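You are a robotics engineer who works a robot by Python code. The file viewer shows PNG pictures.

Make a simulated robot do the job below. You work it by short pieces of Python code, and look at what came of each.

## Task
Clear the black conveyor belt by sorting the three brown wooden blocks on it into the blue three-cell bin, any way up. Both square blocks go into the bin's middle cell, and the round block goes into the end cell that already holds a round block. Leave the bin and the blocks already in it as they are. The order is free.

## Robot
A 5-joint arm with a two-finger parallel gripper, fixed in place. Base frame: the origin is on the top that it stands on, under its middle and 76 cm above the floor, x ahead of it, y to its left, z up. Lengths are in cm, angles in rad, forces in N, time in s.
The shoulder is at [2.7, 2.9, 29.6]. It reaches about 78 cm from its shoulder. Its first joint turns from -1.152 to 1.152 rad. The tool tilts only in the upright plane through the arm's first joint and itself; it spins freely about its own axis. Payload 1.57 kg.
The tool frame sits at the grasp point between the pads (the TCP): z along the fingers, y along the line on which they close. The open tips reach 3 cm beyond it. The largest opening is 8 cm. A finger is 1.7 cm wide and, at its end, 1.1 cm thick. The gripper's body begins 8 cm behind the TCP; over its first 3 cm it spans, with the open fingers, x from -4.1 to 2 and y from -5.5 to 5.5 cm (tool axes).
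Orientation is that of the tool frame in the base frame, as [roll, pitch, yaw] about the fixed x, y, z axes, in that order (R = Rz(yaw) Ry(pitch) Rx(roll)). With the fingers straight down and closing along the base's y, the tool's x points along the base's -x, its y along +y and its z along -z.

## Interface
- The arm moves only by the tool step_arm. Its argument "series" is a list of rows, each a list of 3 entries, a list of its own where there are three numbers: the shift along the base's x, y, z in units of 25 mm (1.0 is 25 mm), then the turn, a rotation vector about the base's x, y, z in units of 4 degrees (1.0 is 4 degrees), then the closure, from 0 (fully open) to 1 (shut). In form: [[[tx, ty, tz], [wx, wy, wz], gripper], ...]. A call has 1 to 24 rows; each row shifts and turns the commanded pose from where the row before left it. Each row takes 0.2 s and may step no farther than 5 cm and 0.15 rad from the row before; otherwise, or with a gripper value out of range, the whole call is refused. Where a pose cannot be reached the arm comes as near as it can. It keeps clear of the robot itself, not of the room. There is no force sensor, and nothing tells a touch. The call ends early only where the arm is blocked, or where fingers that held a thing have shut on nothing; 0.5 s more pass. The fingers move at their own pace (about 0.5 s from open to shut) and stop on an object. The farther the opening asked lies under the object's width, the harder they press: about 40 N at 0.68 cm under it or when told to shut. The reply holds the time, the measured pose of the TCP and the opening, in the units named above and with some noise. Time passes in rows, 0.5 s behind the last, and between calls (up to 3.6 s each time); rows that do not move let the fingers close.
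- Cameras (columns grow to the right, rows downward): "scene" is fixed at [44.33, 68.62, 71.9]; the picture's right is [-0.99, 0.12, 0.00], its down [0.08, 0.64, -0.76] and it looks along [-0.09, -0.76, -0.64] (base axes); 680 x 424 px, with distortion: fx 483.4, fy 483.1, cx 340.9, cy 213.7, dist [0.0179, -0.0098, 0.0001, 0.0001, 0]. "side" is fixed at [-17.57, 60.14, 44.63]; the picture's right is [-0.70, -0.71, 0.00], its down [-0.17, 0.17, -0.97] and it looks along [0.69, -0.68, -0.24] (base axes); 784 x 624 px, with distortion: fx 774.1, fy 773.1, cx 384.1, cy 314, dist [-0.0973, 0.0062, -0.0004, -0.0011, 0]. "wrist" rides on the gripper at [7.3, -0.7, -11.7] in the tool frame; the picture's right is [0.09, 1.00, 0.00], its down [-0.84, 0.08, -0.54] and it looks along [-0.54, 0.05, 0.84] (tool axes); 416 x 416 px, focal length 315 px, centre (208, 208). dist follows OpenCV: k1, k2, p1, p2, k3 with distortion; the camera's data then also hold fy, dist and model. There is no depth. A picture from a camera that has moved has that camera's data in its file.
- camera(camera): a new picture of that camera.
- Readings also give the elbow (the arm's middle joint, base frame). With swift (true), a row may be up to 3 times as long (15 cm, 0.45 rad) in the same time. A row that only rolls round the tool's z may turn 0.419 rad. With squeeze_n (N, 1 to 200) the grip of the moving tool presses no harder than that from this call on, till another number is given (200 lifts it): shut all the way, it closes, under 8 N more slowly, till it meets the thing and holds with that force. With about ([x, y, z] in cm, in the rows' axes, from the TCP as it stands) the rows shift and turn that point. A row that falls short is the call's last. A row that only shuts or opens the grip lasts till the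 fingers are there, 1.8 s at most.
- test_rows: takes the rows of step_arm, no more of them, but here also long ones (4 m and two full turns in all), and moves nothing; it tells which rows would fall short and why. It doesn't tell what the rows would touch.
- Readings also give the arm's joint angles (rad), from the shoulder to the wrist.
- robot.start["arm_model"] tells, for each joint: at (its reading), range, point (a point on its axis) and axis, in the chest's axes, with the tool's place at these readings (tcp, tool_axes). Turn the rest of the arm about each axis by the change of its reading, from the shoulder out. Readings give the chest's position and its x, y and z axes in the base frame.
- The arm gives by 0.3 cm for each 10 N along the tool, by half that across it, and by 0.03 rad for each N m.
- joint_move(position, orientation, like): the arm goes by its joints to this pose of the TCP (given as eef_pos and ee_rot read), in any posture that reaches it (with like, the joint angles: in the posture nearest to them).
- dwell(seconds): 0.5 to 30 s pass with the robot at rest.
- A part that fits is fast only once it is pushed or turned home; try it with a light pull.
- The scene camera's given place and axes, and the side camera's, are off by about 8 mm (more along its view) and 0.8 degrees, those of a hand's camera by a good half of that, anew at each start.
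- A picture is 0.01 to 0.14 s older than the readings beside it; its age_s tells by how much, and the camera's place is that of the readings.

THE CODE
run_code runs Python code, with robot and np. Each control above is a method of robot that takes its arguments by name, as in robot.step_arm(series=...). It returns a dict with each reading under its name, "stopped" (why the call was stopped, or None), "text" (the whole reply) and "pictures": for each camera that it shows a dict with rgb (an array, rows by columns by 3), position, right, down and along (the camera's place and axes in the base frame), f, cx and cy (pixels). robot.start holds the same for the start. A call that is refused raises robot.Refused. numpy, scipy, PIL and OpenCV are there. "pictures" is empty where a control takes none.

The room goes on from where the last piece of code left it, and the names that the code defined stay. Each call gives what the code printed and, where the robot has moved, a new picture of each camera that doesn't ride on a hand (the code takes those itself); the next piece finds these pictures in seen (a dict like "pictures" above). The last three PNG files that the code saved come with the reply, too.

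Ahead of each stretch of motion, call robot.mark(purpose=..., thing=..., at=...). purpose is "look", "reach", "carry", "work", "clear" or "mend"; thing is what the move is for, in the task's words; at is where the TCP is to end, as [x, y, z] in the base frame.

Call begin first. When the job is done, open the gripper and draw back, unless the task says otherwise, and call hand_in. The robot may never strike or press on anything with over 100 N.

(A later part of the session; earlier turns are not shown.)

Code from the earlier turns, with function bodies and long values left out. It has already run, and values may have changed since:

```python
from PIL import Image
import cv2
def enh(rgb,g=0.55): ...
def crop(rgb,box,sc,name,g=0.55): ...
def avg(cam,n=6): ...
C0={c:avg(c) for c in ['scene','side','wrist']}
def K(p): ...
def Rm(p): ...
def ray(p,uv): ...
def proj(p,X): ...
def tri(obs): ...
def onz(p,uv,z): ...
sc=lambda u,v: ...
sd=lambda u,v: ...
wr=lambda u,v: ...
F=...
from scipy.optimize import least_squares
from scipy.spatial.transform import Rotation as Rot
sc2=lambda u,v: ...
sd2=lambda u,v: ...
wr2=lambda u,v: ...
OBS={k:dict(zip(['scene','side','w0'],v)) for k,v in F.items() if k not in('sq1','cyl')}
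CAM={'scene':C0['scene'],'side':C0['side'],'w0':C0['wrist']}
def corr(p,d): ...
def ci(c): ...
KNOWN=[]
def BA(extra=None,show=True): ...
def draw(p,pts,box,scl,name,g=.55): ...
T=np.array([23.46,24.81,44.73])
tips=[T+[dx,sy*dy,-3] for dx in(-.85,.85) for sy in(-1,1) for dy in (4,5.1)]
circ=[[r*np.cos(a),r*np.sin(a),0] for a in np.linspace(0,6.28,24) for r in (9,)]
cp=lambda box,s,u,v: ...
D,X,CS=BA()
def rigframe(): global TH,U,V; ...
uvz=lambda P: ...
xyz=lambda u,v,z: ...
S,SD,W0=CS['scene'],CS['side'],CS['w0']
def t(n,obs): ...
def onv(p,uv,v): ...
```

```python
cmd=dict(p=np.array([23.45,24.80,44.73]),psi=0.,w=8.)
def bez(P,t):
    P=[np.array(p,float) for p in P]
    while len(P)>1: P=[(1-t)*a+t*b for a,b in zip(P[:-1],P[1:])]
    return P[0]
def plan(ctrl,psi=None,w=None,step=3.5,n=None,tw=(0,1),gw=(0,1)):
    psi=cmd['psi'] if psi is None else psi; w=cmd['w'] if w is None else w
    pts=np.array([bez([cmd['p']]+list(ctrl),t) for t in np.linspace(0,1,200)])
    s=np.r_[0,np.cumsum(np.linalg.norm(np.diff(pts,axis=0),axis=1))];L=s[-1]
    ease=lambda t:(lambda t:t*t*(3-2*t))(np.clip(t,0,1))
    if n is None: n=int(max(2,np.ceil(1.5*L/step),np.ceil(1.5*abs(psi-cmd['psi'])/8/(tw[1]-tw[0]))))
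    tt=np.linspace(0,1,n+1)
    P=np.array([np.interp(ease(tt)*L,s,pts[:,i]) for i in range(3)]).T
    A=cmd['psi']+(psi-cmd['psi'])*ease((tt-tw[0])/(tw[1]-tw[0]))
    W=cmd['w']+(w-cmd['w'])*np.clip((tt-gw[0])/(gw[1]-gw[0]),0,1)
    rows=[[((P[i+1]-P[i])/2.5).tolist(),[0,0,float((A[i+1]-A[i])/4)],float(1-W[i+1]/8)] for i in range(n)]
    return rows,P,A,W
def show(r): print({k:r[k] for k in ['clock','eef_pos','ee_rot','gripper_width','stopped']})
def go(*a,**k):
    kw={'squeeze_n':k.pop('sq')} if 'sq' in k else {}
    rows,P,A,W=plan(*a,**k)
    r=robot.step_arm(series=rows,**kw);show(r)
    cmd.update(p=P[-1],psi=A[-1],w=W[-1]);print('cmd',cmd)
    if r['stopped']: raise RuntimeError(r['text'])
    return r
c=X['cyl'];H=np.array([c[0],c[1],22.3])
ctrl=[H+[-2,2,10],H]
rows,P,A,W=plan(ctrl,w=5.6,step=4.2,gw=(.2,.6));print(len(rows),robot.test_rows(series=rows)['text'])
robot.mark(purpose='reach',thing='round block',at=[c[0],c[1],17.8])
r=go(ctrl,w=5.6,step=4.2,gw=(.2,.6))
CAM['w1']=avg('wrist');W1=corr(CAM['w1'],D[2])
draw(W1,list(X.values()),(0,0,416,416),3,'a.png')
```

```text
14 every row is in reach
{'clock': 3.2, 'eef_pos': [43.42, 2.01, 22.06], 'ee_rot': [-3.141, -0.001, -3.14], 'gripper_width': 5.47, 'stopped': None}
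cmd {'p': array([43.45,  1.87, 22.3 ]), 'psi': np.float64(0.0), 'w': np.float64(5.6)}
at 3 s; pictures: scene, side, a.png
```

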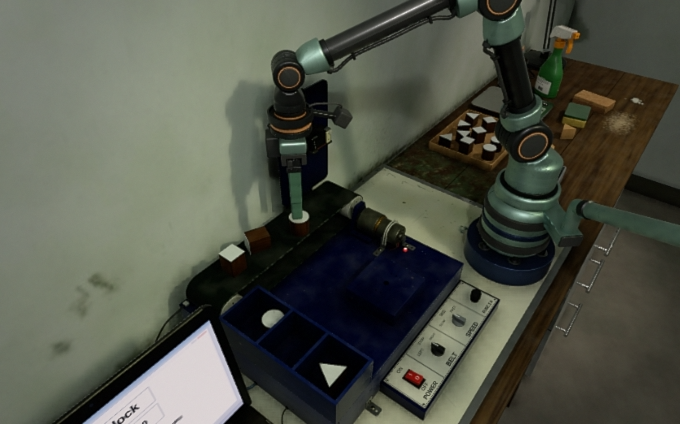

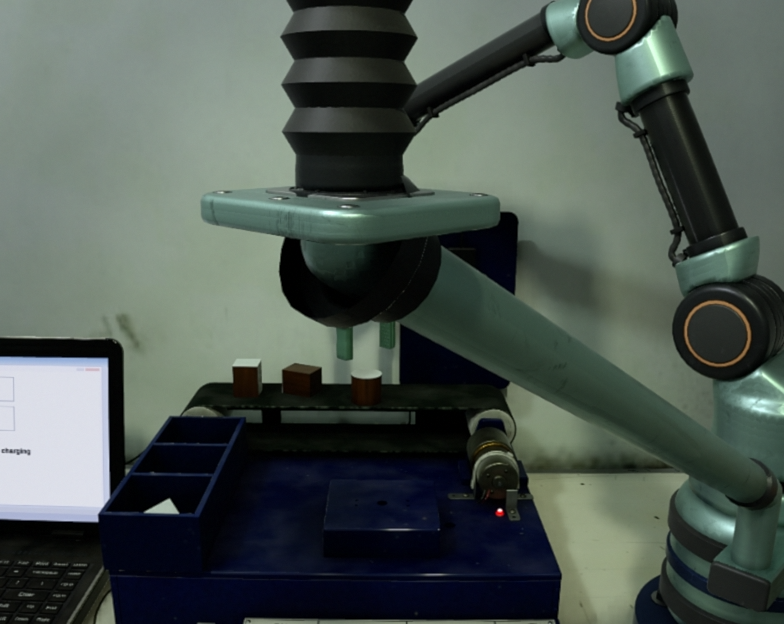

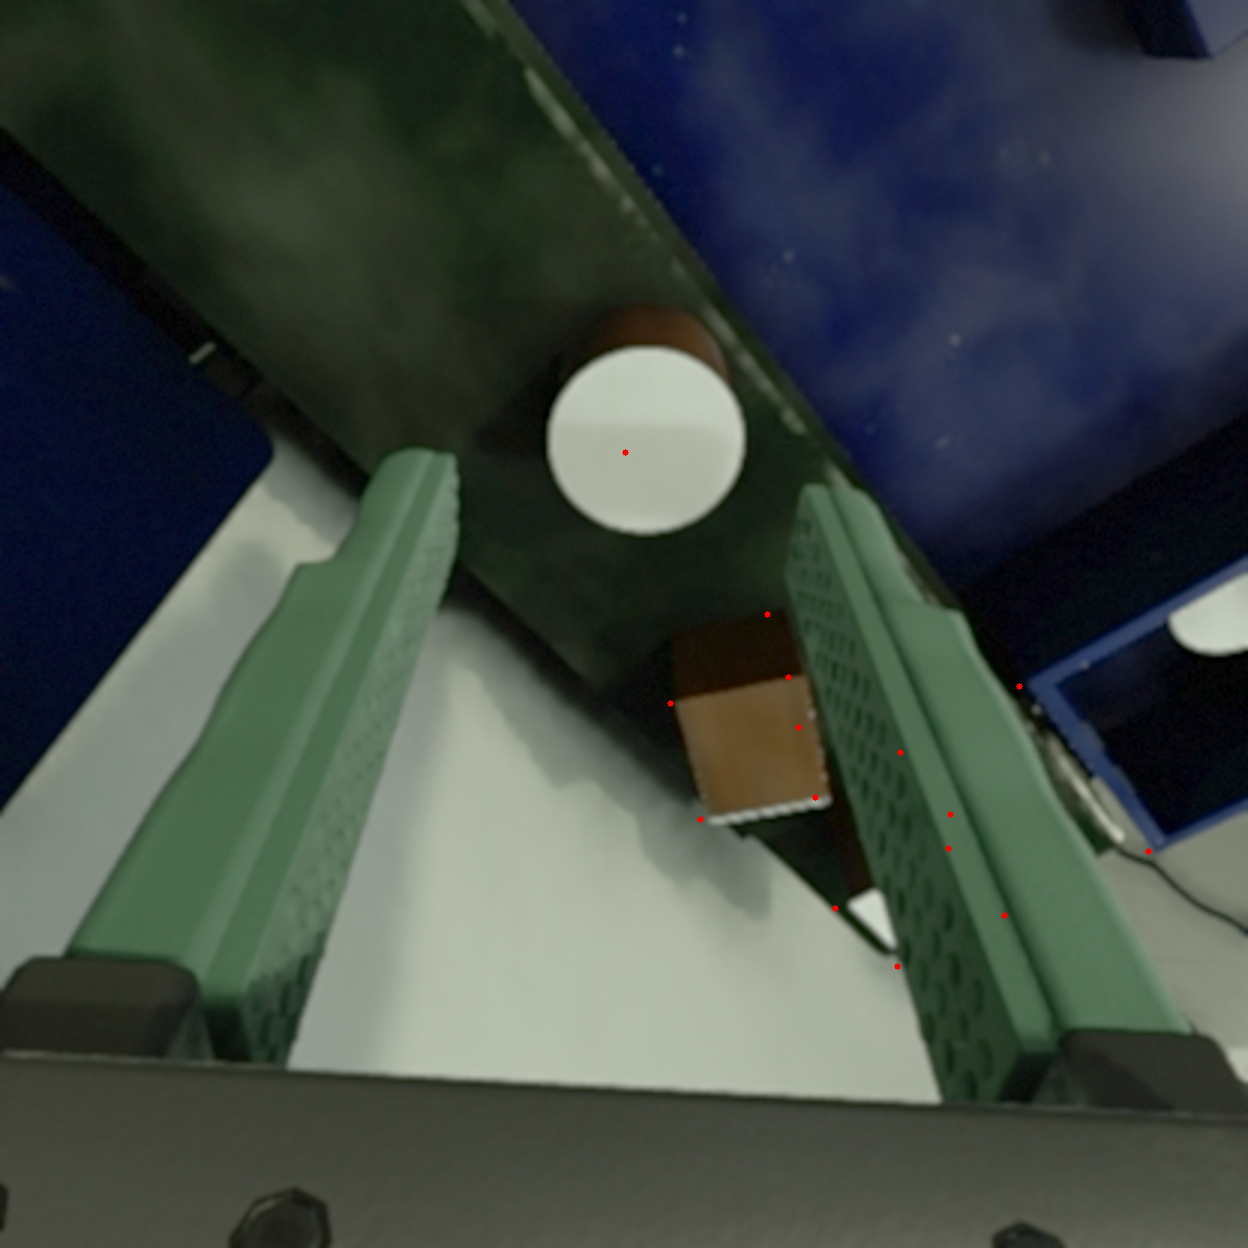

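```python
w3=lambda u,v:(u/3-.5,v/3-.5)
for k,uv in dict(cyl=(646,440),s2c=(675,702),s2b=(708,826),s2a=(832,804),s2d=(805,674),s1c=(847,904),B=(1027,683),A=(1160,850)).items(): OBS[k]['w1']=w3(*uv)
rr=robot.camera(camera='wrist');print(rr.keys(),rr['text'])
print(CAM['w1']['position'],CAM['w0']['position'])
T1=CAM['w1']['position']-CAM['w0']['position']+T;print(T1)
S1,SD1=avg('scene'),avg('side')
D,X,CS=BA()
hw=2.76
tips=[T1+[dx,sy*dy,-3] for dx in(-.85,.85) for sy in(-1,1) for dy in (hw,hw+1.1)]
draw(corr(S1,D[0]),tips,(265,180,335,250),12,'a.png')
draw(corr(SD1,D[1]),tips,(320,320,410,410),10,'b.png')
draw(CS['w1'],tips+[X['cyl']],(100,90,320,250),5,'c.png')
```

```text
dict_keys(['stopped', 'text', 'taken', 'pictures']) taken
[36.18  1.2  33.71] [16.17 24.01 56.36]
[43.47  2.   22.08]
[[-0.43 -0.2   0.21]
 [ 0.04  0.21  0.55]
 [-0.13  0.07  0.71]] [[-0.5  -0.63  0.24]
 [ 0.19 -0.22  0.48]
 [-0.11 -0.08  0.01]] 58.20350803901203
A [56.56 19.61 12.39] [0.14 0.16 0.12] {'scene': [0.2, 0.5], 'side': [0.3, 0.1], 'w0': [0.0, 0.4], 'w1': [-0.0, 0.1]}
B [50.76 13.5  12.37] [0.13 0.15 0.12] {'scene': [-0.5, -0.2], 'side': [0.4, -0.3], 'w0': [0.2, -0.6], 'w1': [0.3, 0.2]}
C [34.63 29.56 12.36] [0.12 0.14 0.11] {'scene': [-0.1, -0.6], 'side': [-0.1, -0.4], 'w0': [0.7, -0.4]}
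D [40.58 35.69 12.37] [0.13 0.15 0.12] {'scene': [0.3, -0.5], 'side': [-0.6, -0.3], 'w0': [-0.3, -0.3]}
hole [29.26 13.34  9.91] [0.13 0.15 0.13] {'scene': [0.1, 0.0], 'side': [-0.0, 0.0], 'w0': [-0.1, 0.1]}
led [23.23  2.98  7.29] [0.14 0.16 0.16] {'scene': [0.2, -0.1], 'side': [-0.1, 0.1], 'w0': [-0.1, 0.1]}
s1a [54.44 12.66 17.23] [0.14 0.16 0.12] {'scene': [0.4, -0.1], 'side': [-0.8, -0.0], 'w0': [-0.8, -0.2]}
s1b [56.64 10.47 17.24] [0.15 0.16 0.12] {'scene': [-0.1, 0.1], 'side': [-0.2, 0.1], 'w0': [-0.3, -0.3]}
s1c [54.52  8.37 17.23] [0.14 0.15 0.12] {'scene': [0.2, 0.2], 'side': [0.3, 0.5], 'w0': [-0.2, -0.7], 'w1': [0.1, 0.8]}
s1d [52.25 10.58 17.23] [0.14 0.15 0.12] {'scene': [0.5, 0.5], 'side': [0.2, 0.2], 'w0': [-0.2, 1.0]}
s1a_ [54.63 12.44 13.5 ] [0.16 0.17 0.13] {'scene': [0.1, 0.1], 'side': [0.0, -0.2]}
s1d_ [52.48 10.43 13.51] [0.15 0.16 0.13] {'scene': [-0.2, 0.5], 'side': [0.0, 0.0], 'w0': [-0.4, -0.2]}
s2a [51.85  7.53 16.41] [0.14 0.15 0.12] {'scene': [-0.3, 0.1], 'side': [-1.0, -0.7], 'w1': [-0.4, -1.0]}
s2b [52.89  4.72 16.4 ] [0.15 0.15 0.12] {'scene': [-0.8, -0.3], 'side': [-0.2, -0.3], 'w1': [0.1, -0.6]}
s2c [49.29  3.49 16.38] [0.14 0.14 0.12] {'scene': [-0.3, -0.6], 'side': [0.5, 0.1], 'w1': [0.3, 0.2]}
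s2d [48.25  6.18 16.38] [0.13 0.14 0.12] {'scene': [0.5, -0.1], 'side': [-0.3, -0.2], 'w1': [-0.1, 0.1]}
s2a_ [51.89  7.48 13.49] [0.16 0.17 0.13] {'scene': [0.3, -0.3], 'side': [-0.3, -0.3]}
s2d_ [48.43  6.   13.51] [0.15 0.17 0.13] {'scene': [-0.1, -0.1], 'side': [0.0, 0.3]}
cyl [43.07  2.12 16.78] [0.13 0.14 0.13] {'scene': [0.8, -0.0], 'side': [0.6, 0.1], 'w0': [0.9, 0.4], 'w1': [-0.2, 0.3]}
d1R [45.36 19.28 12.4 ] [0.13 0.15 0.12] {'scene': [0.2, -0.0], 'side': [0.3, 0.8], 'w0': [-0.0, 1.0]}
d1L [50.95 24.82 12.38] [0.14 0.16 0.12] {'scene': [-0.1, -0.2], 'side': [0.2, 0.1], 'w0': [0.5, 0.2]}
d2R [40.45 24.24 12.39] [0.12 0.14 0.12] {'scene': [-0.0, 0.5], 'side': [-0.2, 0.1], 'w0': [-0.6, -0.2]}
d2L [45.97 29.97 12.41] [0.13 0.15 0.12] {'scene': [-0.5, 0.4], 'side': [0.5, 0.6], 'w0': [0.1, 0.1]}
t1 [42.34 28.01 10.75] [0.13 0.15 0.13] {'scene': [-0.9, -0.3], 'side': [0.3, -0.3], 'w0': [1.0, -0.9]}
t2 [38.03 29.15 10.75] [0.13 0.15 0.13] {'scene': [0.7, 0.2], 'w0': [-0.3, 0.8]}
t3 [41.14 32.3  10.76] [0.13 0.16 0.13] {'scene': [-0.2, 0.3], 'w0': [-0.3, -0.4]}
at 3 s; pictures: a.png, b.png, c.png
```

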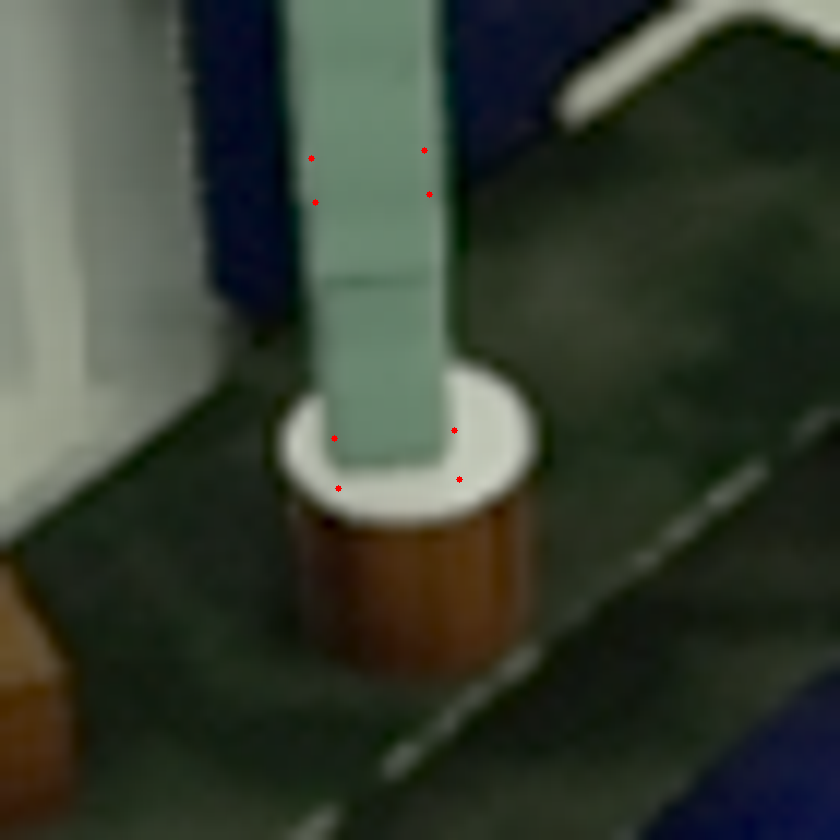

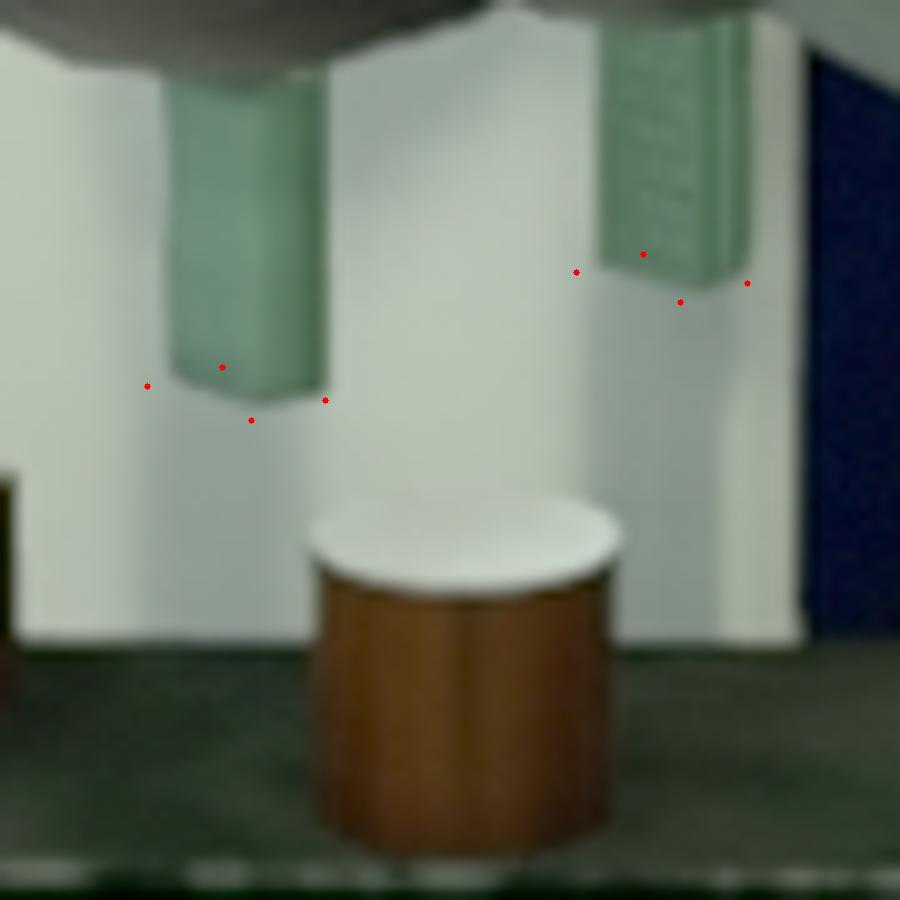

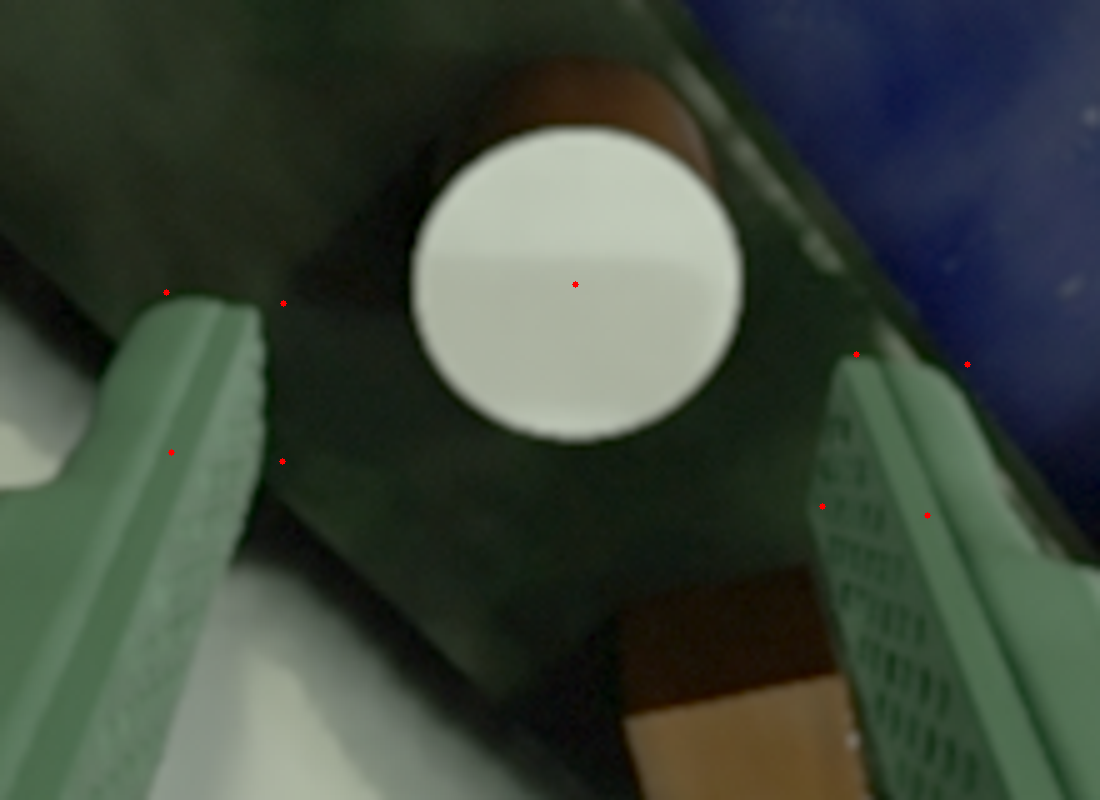

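```python
KNOWN+= [('w1',T1+[0,-hw,-3],cp((100,90),5,264,386),.5),('w1',T1+[0,hw,-3],cp((100,90),5,823,435),.5),
('side',T1+[0,hw+.53,-3],cp((320,320),10,248,383),.5),('side',T1+[0,-hw-.53,-3],cp((320,320),10,676,269),.5),('scene',T1+[0,hw+1,-3],cp((265,180),12,391,468),.5)]
D,X,CS=BA(show=False);print(D[:,:3],np.degrees(D[:,3:]));rigframe();print(np.degrees(TH))
for k in X: print(k,X[k],uvz(X[k]))
e=[onz(CS['w1'],cp((100,90),5,*q),X['cyl'][2]) for q in [(412,285),(743,280),(578,126),(578,441)]]
print(np.array(e),np.linalg.norm(e[0]-e[1]),np.linalg.norm(e[2]-e[3]))
for c,P,uv,sg in KNOWN: print(c,proj(CS[c],P)[0]-uv)
```

```text
[[-0.49 -0.26  0.09]
 [ 0.15  0.2   0.46]
 [ 0.04  0.06  0.75]] [[-0.36 -0.69  0.36]
 [ 0.26 -0.07  0.46]
 [-0.15 -0.1   0.05]]
45.08067228598562
A [56.54 19.8  12.33] [ 53.94 -26.05  12.33]
B [50.74 13.69 12.31] [ 45.52 -26.27  12.31]
C [34.58 29.71 12.31] [45.46 -3.51 12.31]
D [40.54 35.85 12.32] [54.01 -3.39 12.32]
hole [29.22 13.5   9.87] [ 30.19 -11.16   9.87]
led [23.2   3.14  7.24] [ 18.61 -14.21   7.24]
s1a [54.44 12.85 17.16] [ 47.53 -29.48  17.16]
s1b [56.64 10.66 17.17] [ 47.54 -32.57  17.17]
s1c [54.51  8.55 17.16] [ 44.55 -32.56  17.16]
s1d [52.24 10.76 17.17] [ 44.51 -29.39  17.17]
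s1a_ [54.61 12.63 13.43] [ 47.51 -29.75  13.43]
s1d_ [52.46 10.62 13.44] [ 44.56 -29.65  13.44]
s2a [51.85  7.72 16.33] [ 42.07 -31.26  16.33]
s2b [52.89  4.91 16.32] [ 40.82 -33.99  16.32]
s2c [49.29  3.66 16.3 ] [ 37.4  -32.31  16.3 ]
s2d [48.24  6.36 16.31] [ 38.57 -29.67  16.31]
s2a_ [51.88  7.68 13.42] [ 42.07 -31.31  13.42]
s2d_ [48.41  6.19 13.44] [ 38.57 -29.91  13.44]
cyl [43.07  2.3  16.71] [ 32.04 -28.88  16.71]
d1R [45.33 19.46 12.34] [ 45.79 -18.36  12.34]
d1L [50.92 25.   12.33] [ 53.66 -18.41  12.33]
d2R [40.41 24.4  12.34] [ 45.81 -11.39  12.34]
d2L [45.94 30.14 12.36] [ 53.78 -11.25  12.36]
t1 [42.29 28.18 10.7 ] [ 49.82 -10.05  10.7 ]
t2 [37.99 29.31 10.7 ] [47.58 -6.2  10.7 ]
t3 [41.1  32.47 10.72] [52.01 -6.17 10.72]
[[43.24  0.51 16.71]
 [42.84  4.12 16.71]
 [41.34  2.13 16.71]
 [44.98  2.53 16.71]] 3.6330792909314447 3.6630145381207617
scene [-0.48 -0.12]
scene [-1.   -0.31]
side [ 0.9  -0.54]
side [0.09 0.16]
w1 [0.1  0.06]
w1 [-0.12 -0.04]
side [0.08 0.08]
side [-0.43  0.01]
scene [0.5  0.06]
at 3 s; pictures: none, as the robot has not moved
```

```python
def grip(w,sq=None,extra=0):
    kw={'squeeze_n':sq} if sq else {}
    r=robot.step_arm(series=[[[0,0,0],[0,0,0],1-w/8]]*(1+extra),**kw);show(r);cmd['w']=w;return r
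robot.mark(purpose='reach',thing='round block',at=[43.1,2.3,18.1])
rows,P,A,W=plan([[43.1,2.3,21],[43.1,2.3,18.3]],n=4)
r=robot.step_arm(series=rows+[[[0,0,0],[0,0,0],rows[-1][2]],[[0,0,0],[0,0,0],1]],squeeze_n=20);show(r);cmd.update(p=P[-1],w=0)
def look(name,box=(0,0,416,416),s=3,pts=None,g=.55):
    CAM[name]=avg('wrist');p=corr(CAM[name],D[2]);CS[name]=p
    draw(p,list(X.values()) if pts is None else pts,box,s,'a.png',g);return p
look('w2')
crop(avg('side')['rgb'],(320,320,410,410),10,'b.png')
```

```text
{'clock': 4.8, 'eef_pos': [43.3, 2.26, 19.91], 'ee_rot': [3.14, 0.0, 3.139], 'gripper_width': 5.48, 'stopped': 'stopped in row 6: the arm was blocked; the commanded pose is now the measured one'}
at 5 s; pictures: scene, side, a.png, b.png
```

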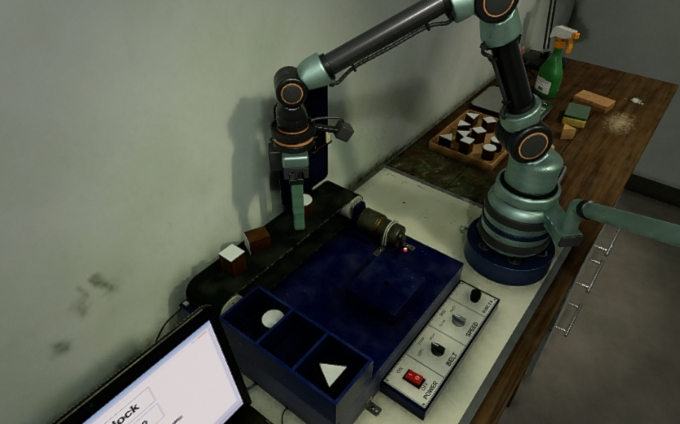

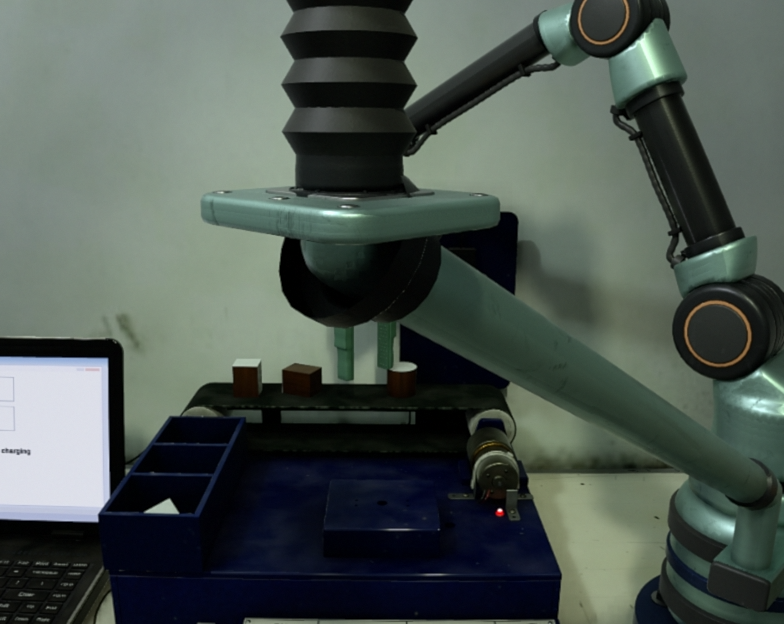

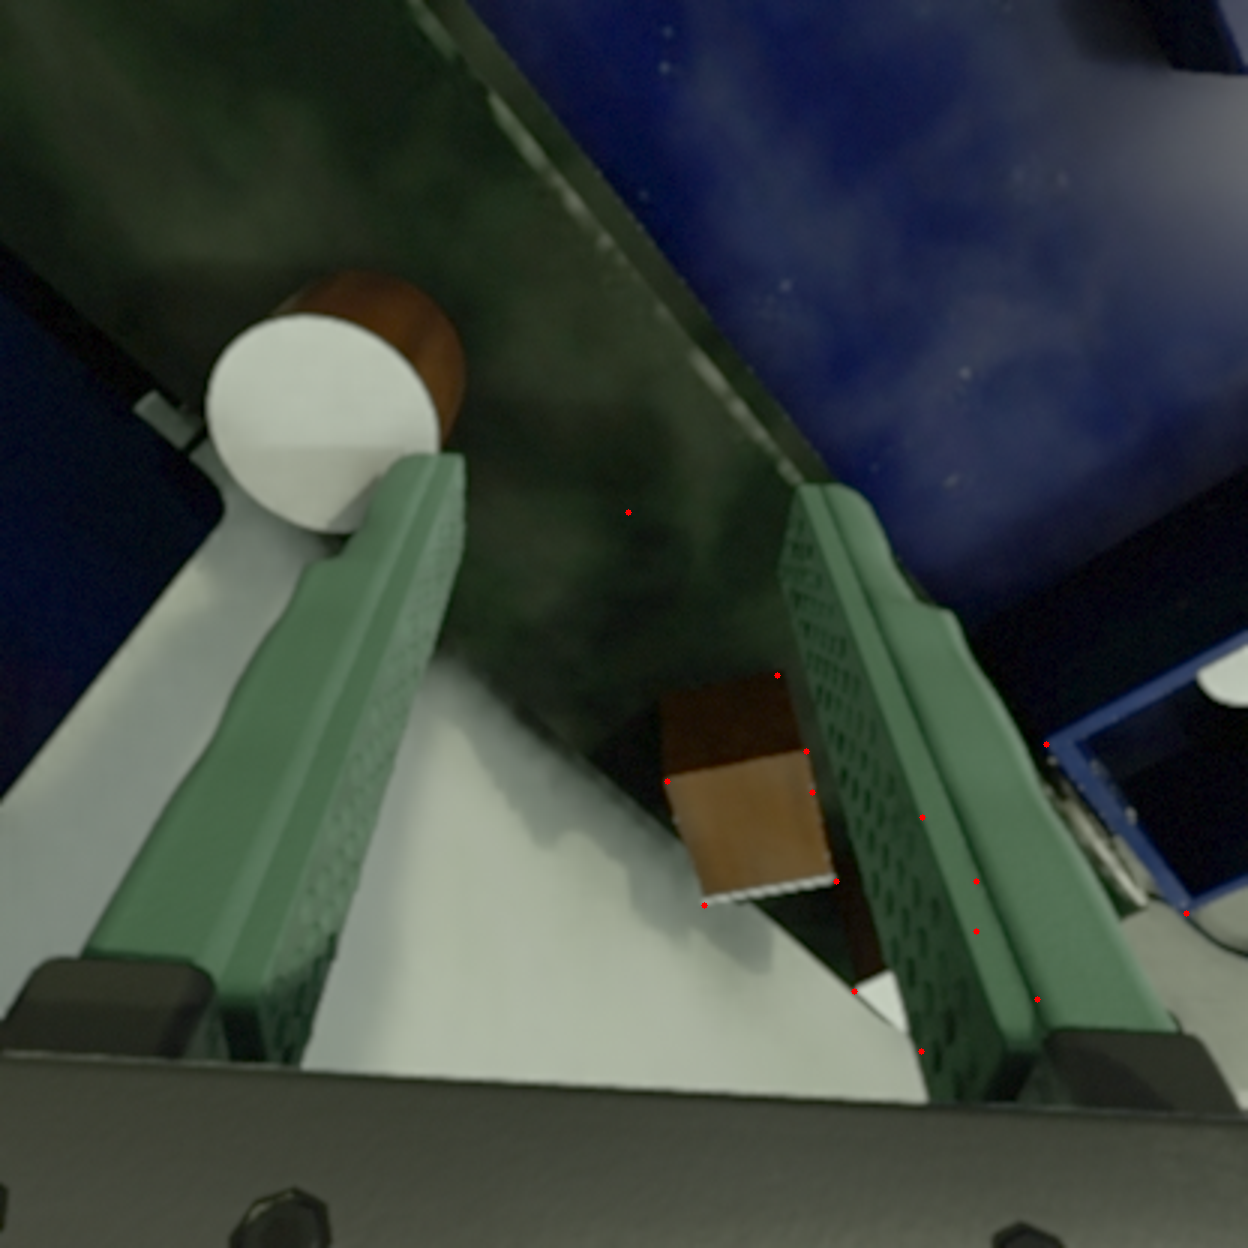

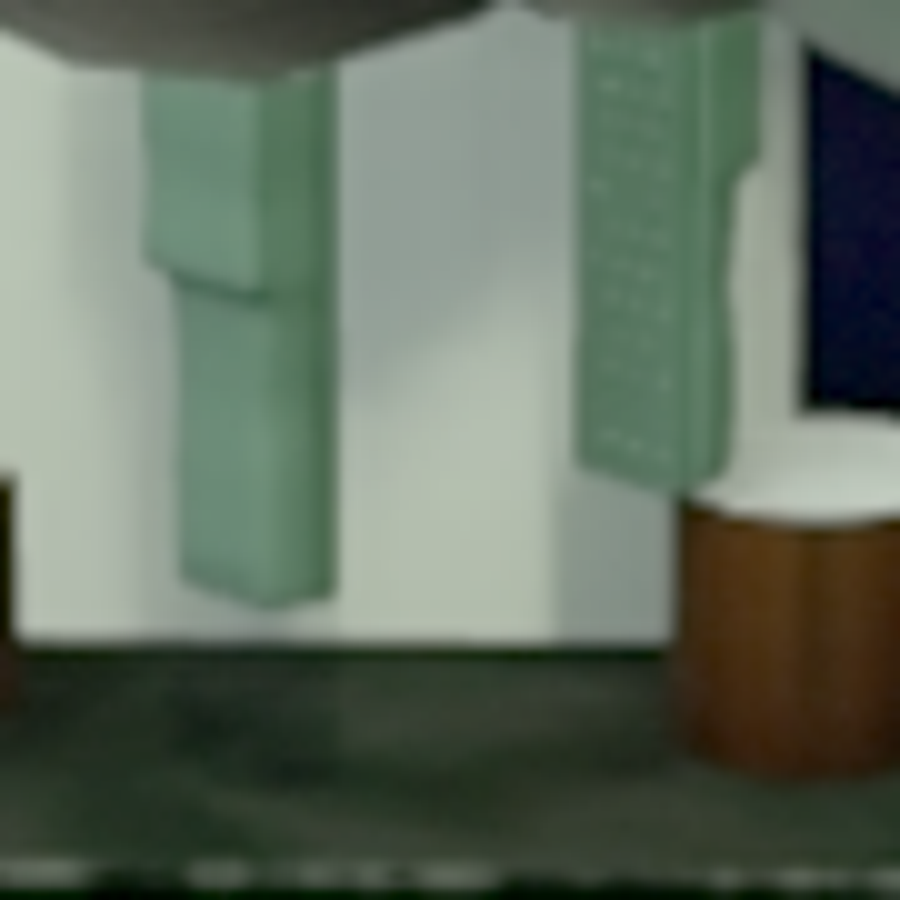

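```python
print(r['text'])
def tcp_of(p):  # TCP from the nominal wrist camera pose
    R0=Rm(CAM['w0']);off=R0@(T-CAM['w0']['position']);return p['position']+Rm(p).T@off
T2=tcp_of(CAM['w2']);print(T2)
def circfit(P):
    P=np.array(P)[:,:2];A=np.c_[2*P,np.ones(len(P))];s=np.linalg.lstsq(A,(P**2).sum(1),rcond=None)[0];r=np.sqrt(s[2]+s[0]**2+s[1]**2)
    return s[:2],r,np.std(np.linalg.norm(P-s[:2],axis=1))
e=[onz(CS['w2'],w3(*q),16.71) for q in [(207,410),(228,346),(300,314),(380,336),(428,392),(440,440),(330,532),(270,512),(225,466)]]
c,rad,er=circfit(e);print(c,rad,er,uvz(np.r_[c,16.7]))
S2,SD2=corr(avg('scene'),D[0]),corr(avg('side'),D[1])
ring=[[c[0]+rad*np.cos(a),c[1]+rad*np.sin(a),16.71] for a in np.linspace(0,6.28,12)]
draw(S2,ring,(240,55,380,245),6,'a.png',.45)
draw(SD2,ring,(320,190,540,420),4,'b.png',.45)
```

```text
clock: 4.8
eef_pos: [43.3, 2.26, 19.91]
ee_rot: [3.14, 0.0, 3.139]
gripper_width: 5.48
joint angles: [-0.052, 0.358, 0.0, 1.681, 0.0, 1.103, 0.058]
elbow: [15.17, 1.11, 52.76]
joints allow a turn about the tool's z of: [2.793, -2.967]
chest position: [0.04, 0.01, 29.6]
chest axes: [[1.0, 0.0, 0.0], [0.0, 1.0, 0.0], [0.0, 0.0, 1.0]]
stopped in row 6: the arm was blocked; the commanded pose is now the measured one
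[43.06  2.28 19.91]
[42.08 -2.61] 1.813028927875204 0.009308173995457825 [ 27.86 -31.64  16.7 ]
at 5 s; pictures: a.png, b.png
```

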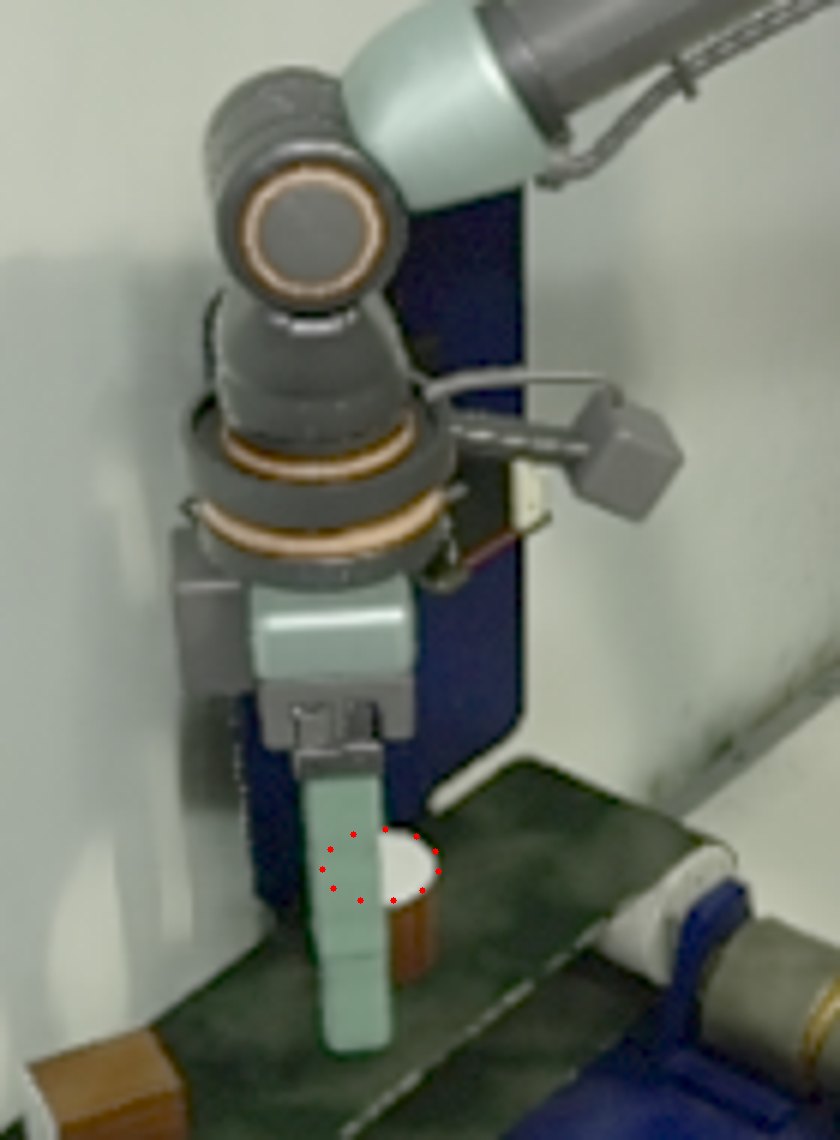

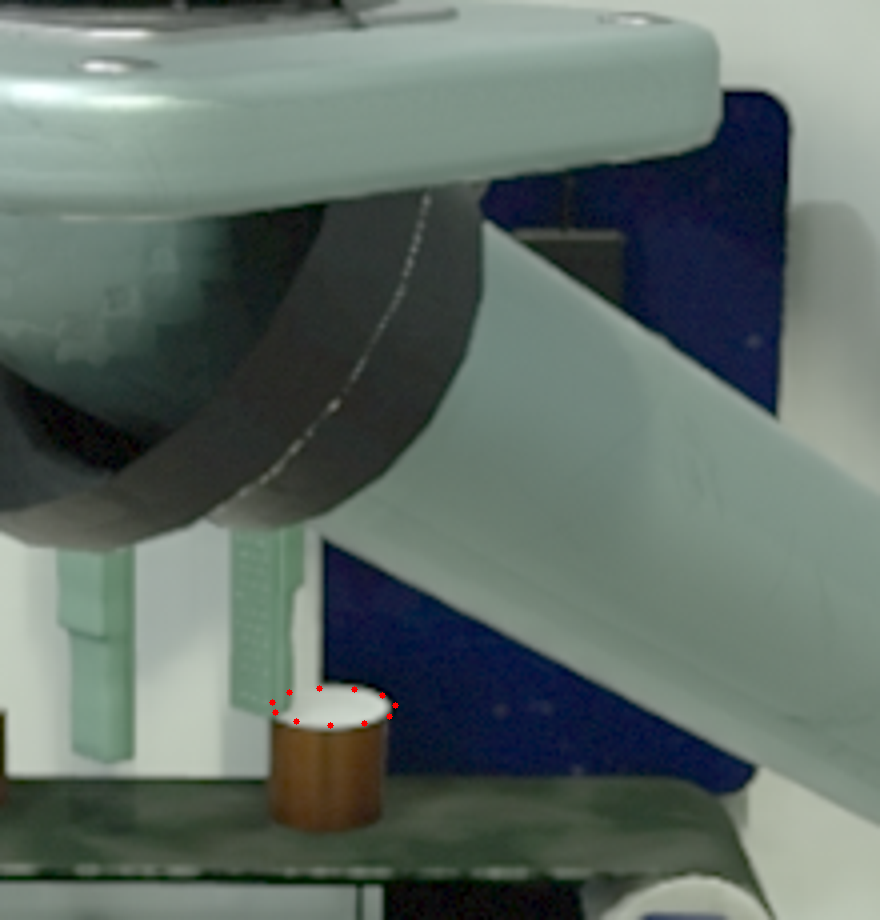

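```python
CYL=np.r_[c,16.71]
cmd.update(p=T2.copy(),w=5.5)
S,SD=CS['scene'],CS['side']
t('board top right',[(S,cp((250,70),6,458,62)),(SD,cp((380,190),4,542,100))])
t('plate tr',[(S,cp((250,70),6,378,245)),(SD,cp((380,190),4,385,234))])
t('wire foot',[(S,cp((250,70),6,338,255)),(SD,cp((380,190),4,328,229))])
t('board low-left',[(CS['w1'],w3(273,452)),(CS['w2'],w3(224,508)),(S,cp((250,70),6,203,818))])
for v in(-36.5,-35,-34,-33,-32):
    print(v,[uvz(onv(S,cp((250,70),6,*q),v)) for q in [(150,215),(275,400),(290,498),(380,495),(400,478),(490,430),(480,350),(385,410)]])
print([uvz(onv(SD,cp((380,190),4,83,650),v)) for v in(-36,-37)])
im=C0['scene']['rgb'][100:170,280:345]
im=np.clip((im/110.),0,1)**.5*255
Image.fromarray(im.astype(np.uint8)).resize((65*15,70*15),Image.LANCZOS).save('a.png')
box=[T+[-x,y,z] for x in(-4.1,-2,2) for y in(-5.5,-4,-2,0,2,4,5.5) for z in (8,11)]
draw(S,box,(440,0,570,130),8,'b.png',.5)
```

```text
board top right [ 36.36 -15.43  33.99] [ 14.75 -36.65  33.99] [array([-0. ,  0.1]), array([ 0.1, -0.1])]
plate tr [ 39.21 -11.74  29.96] [ 19.37 -36.05  29.96] [array([ 0.1, -0.3]), array([-0.3,  0.5])]
wire foot [ 40.52 -10.74  30.13] [ 21.   -36.28  30.13] [array([-0. ,  0.1]), array([ 0.1, -0.1])]
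board low-left [45.8  -6.08 12.53] [ 28.04 -36.73  12.53] [array([-1.4, -0.2]), array([1.1, 0.9]), array([0.2, 0.2])]
-36.5 [array([ 28.45, -36.5 ,  34.37]), array([ 23.85, -36.5 ,  26.38]), array([ 23.42, -36.5 ,  22.65]), array([ 19.13, -36.5 ,  20.63]), array([ 18.11, -36.5 ,  20.78]), array([ 13.36, -36.5 ,  20.36]), array([ 13.89, -36.5 ,  23.67]), array([ 18.77, -36.5 ,  23.66])]
-35 [array([ 29.91, -35.  ,  35.43]), array([ 25.44, -35.  ,  27.67]), array([ 25.02, -35.  ,  24.05]), array([ 20.85, -35.  ,  22.09]), array([ 19.86, -35.  ,  22.23]), array([ 15.25, -35.  ,  21.82]), array([ 15.76, -35.  ,  25.04]), array([ 20.5 , -35.  ,  25.03])]
-34 [array([ 30.88, -34.  ,  36.14]), array([ 26.5 , -34.  ,  28.53]), array([ 26.09, -34.  ,  24.98]), array([ 22.  , -34.  ,  23.06]), array([ 21.03, -34.  ,  23.2 ]), array([ 16.5, -34. ,  22.8]), array([ 17.01, -34.  ,  25.95]), array([ 21.65, -34.  ,  25.94])]
-33 [array([ 31.85, -33.  ,  36.85]), array([ 27.56, -33.  ,  29.39]), array([ 27.15, -33.  ,  25.91]), array([ 23.15, -33.  ,  24.03]), array([ 22.19, -33.  ,  24.16]), array([ 17.76, -33.  ,  23.77]), array([ 18.25, -33.  ,  26.87]), array([ 22.81, -33.  ,  26.85])]
-32 [array([ 32.82, -32.  ,  37.56]), array([ 28.62, -32.  ,  30.25]), array([ 28.22, -32.  ,  26.84]), array([ 24.3 , -32.  ,  24.99]), array([ 23.36, -32.  ,  25.13]), array([ 19.02, -32.  ,  24.75]), array([ 19.5 , -32.  ,  27.78]), array([ 23.96, -32.  ,  27.76])]
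[array([ 28.11, -36.  ,  17.12]), array([ 28.08, -37.  ,  16.82])]
at 5 s; pictures: a.png, b.png
```

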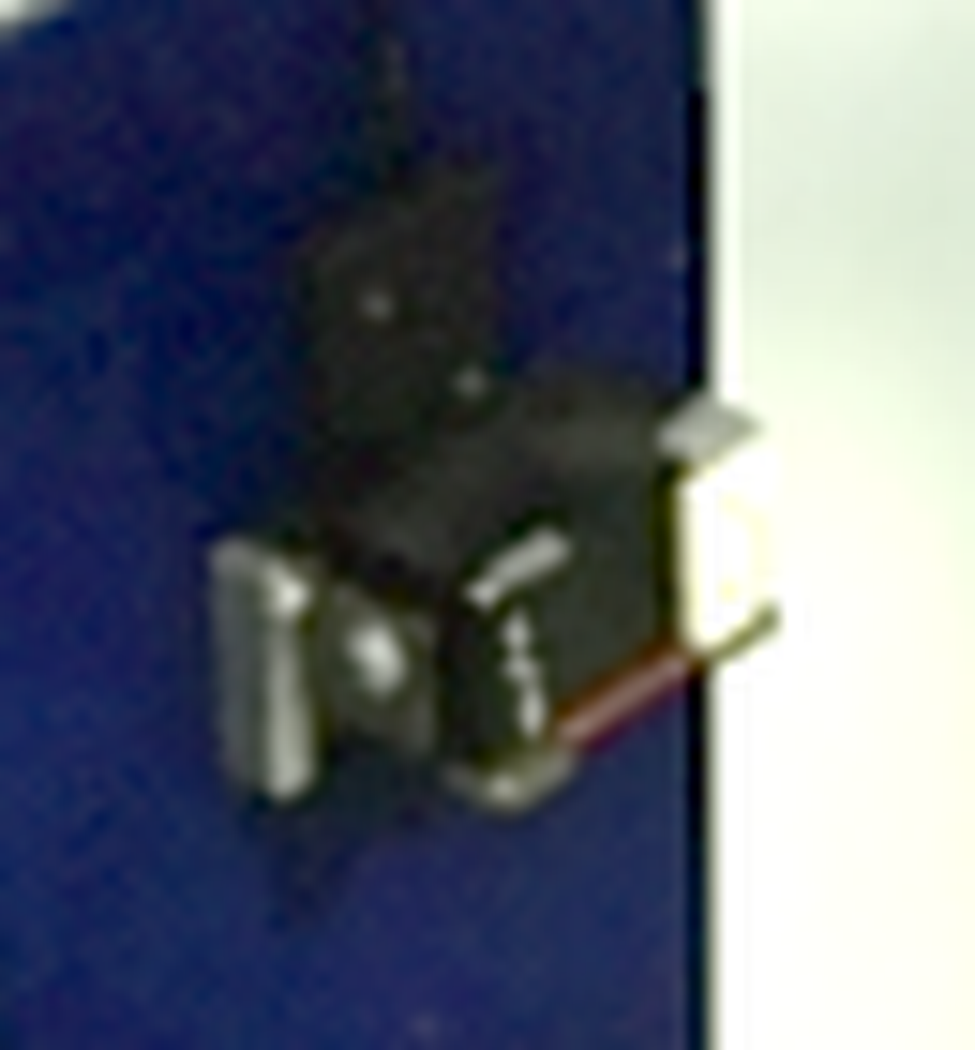

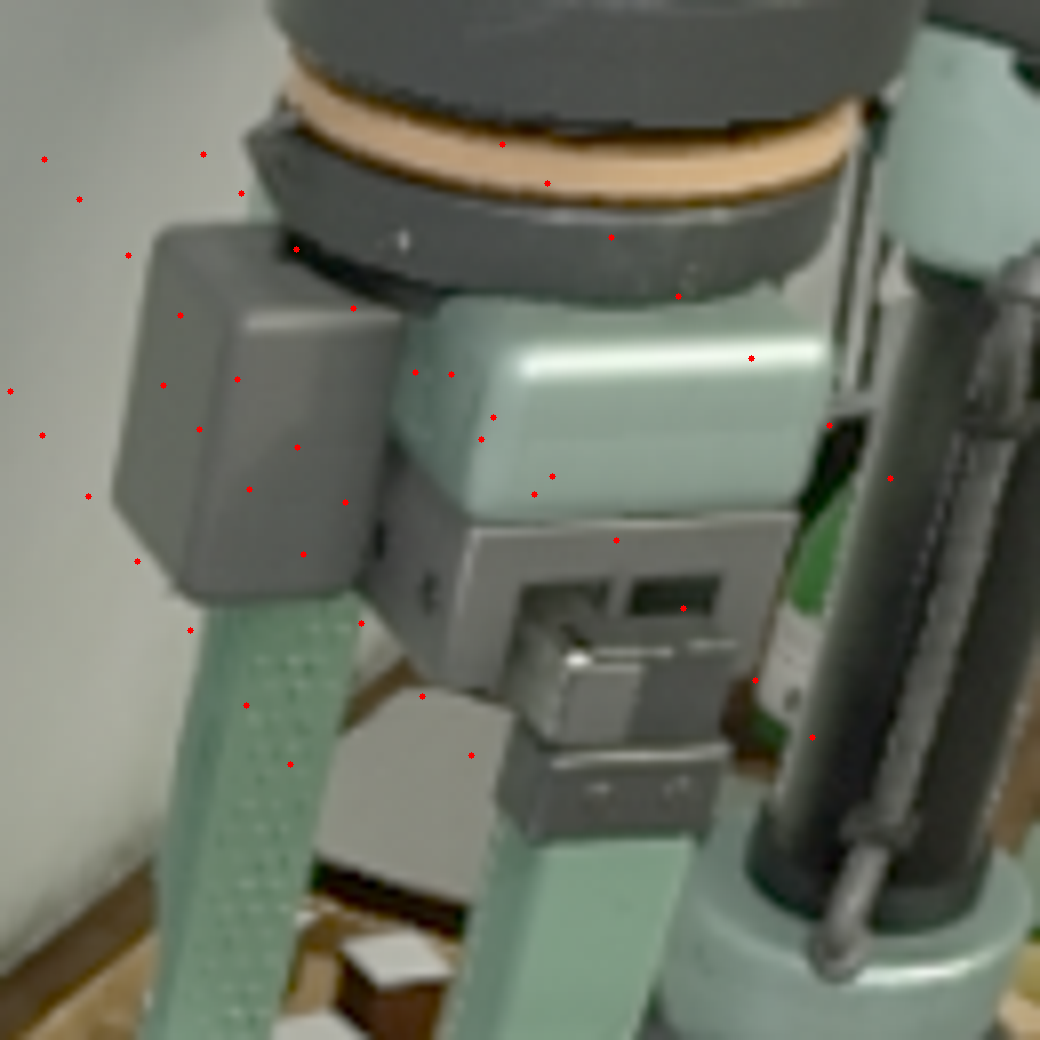

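```python
robot.mark(purpose='mend',thing='round block',at=[CYL[0],CYL[1],20.9])
p0=cmd['p']
r=go([p0+[0,0,2.2],[CYL[0],CYL[1],23.0],[CYL[0],CYL[1],20.9]],psi=35,w=5.1,n=9,tw=(0,.8),gw=(.3,.4))
look('w3',pts=[CYL]+[X[k] for k in X if k!='cyl']);print(tcp_of(CAM['w3']))
crop(avg('scene')['rgb'],(240,55,380,245),6,'b.png',.45)
crop(avg('side')['rgb'],(340,300,460,410),8,'c.png')
```

```text
{'clock': 7.1, 'eef_pos': [42.32, -2.74, 20.82], 'ee_rot': [3.141, -0.001, -2.534], 'gripper_width': 5.09, 'stopped': None}
cmd {'p': array([42.08, -2.61, 20.9 ]), 'psi': np.float64(35.0), 'w': np.float64(5.1)}
[42.02 -2.69 20.71]
at 7 s; pictures: scene, side, a.png, b.png, c.png
```

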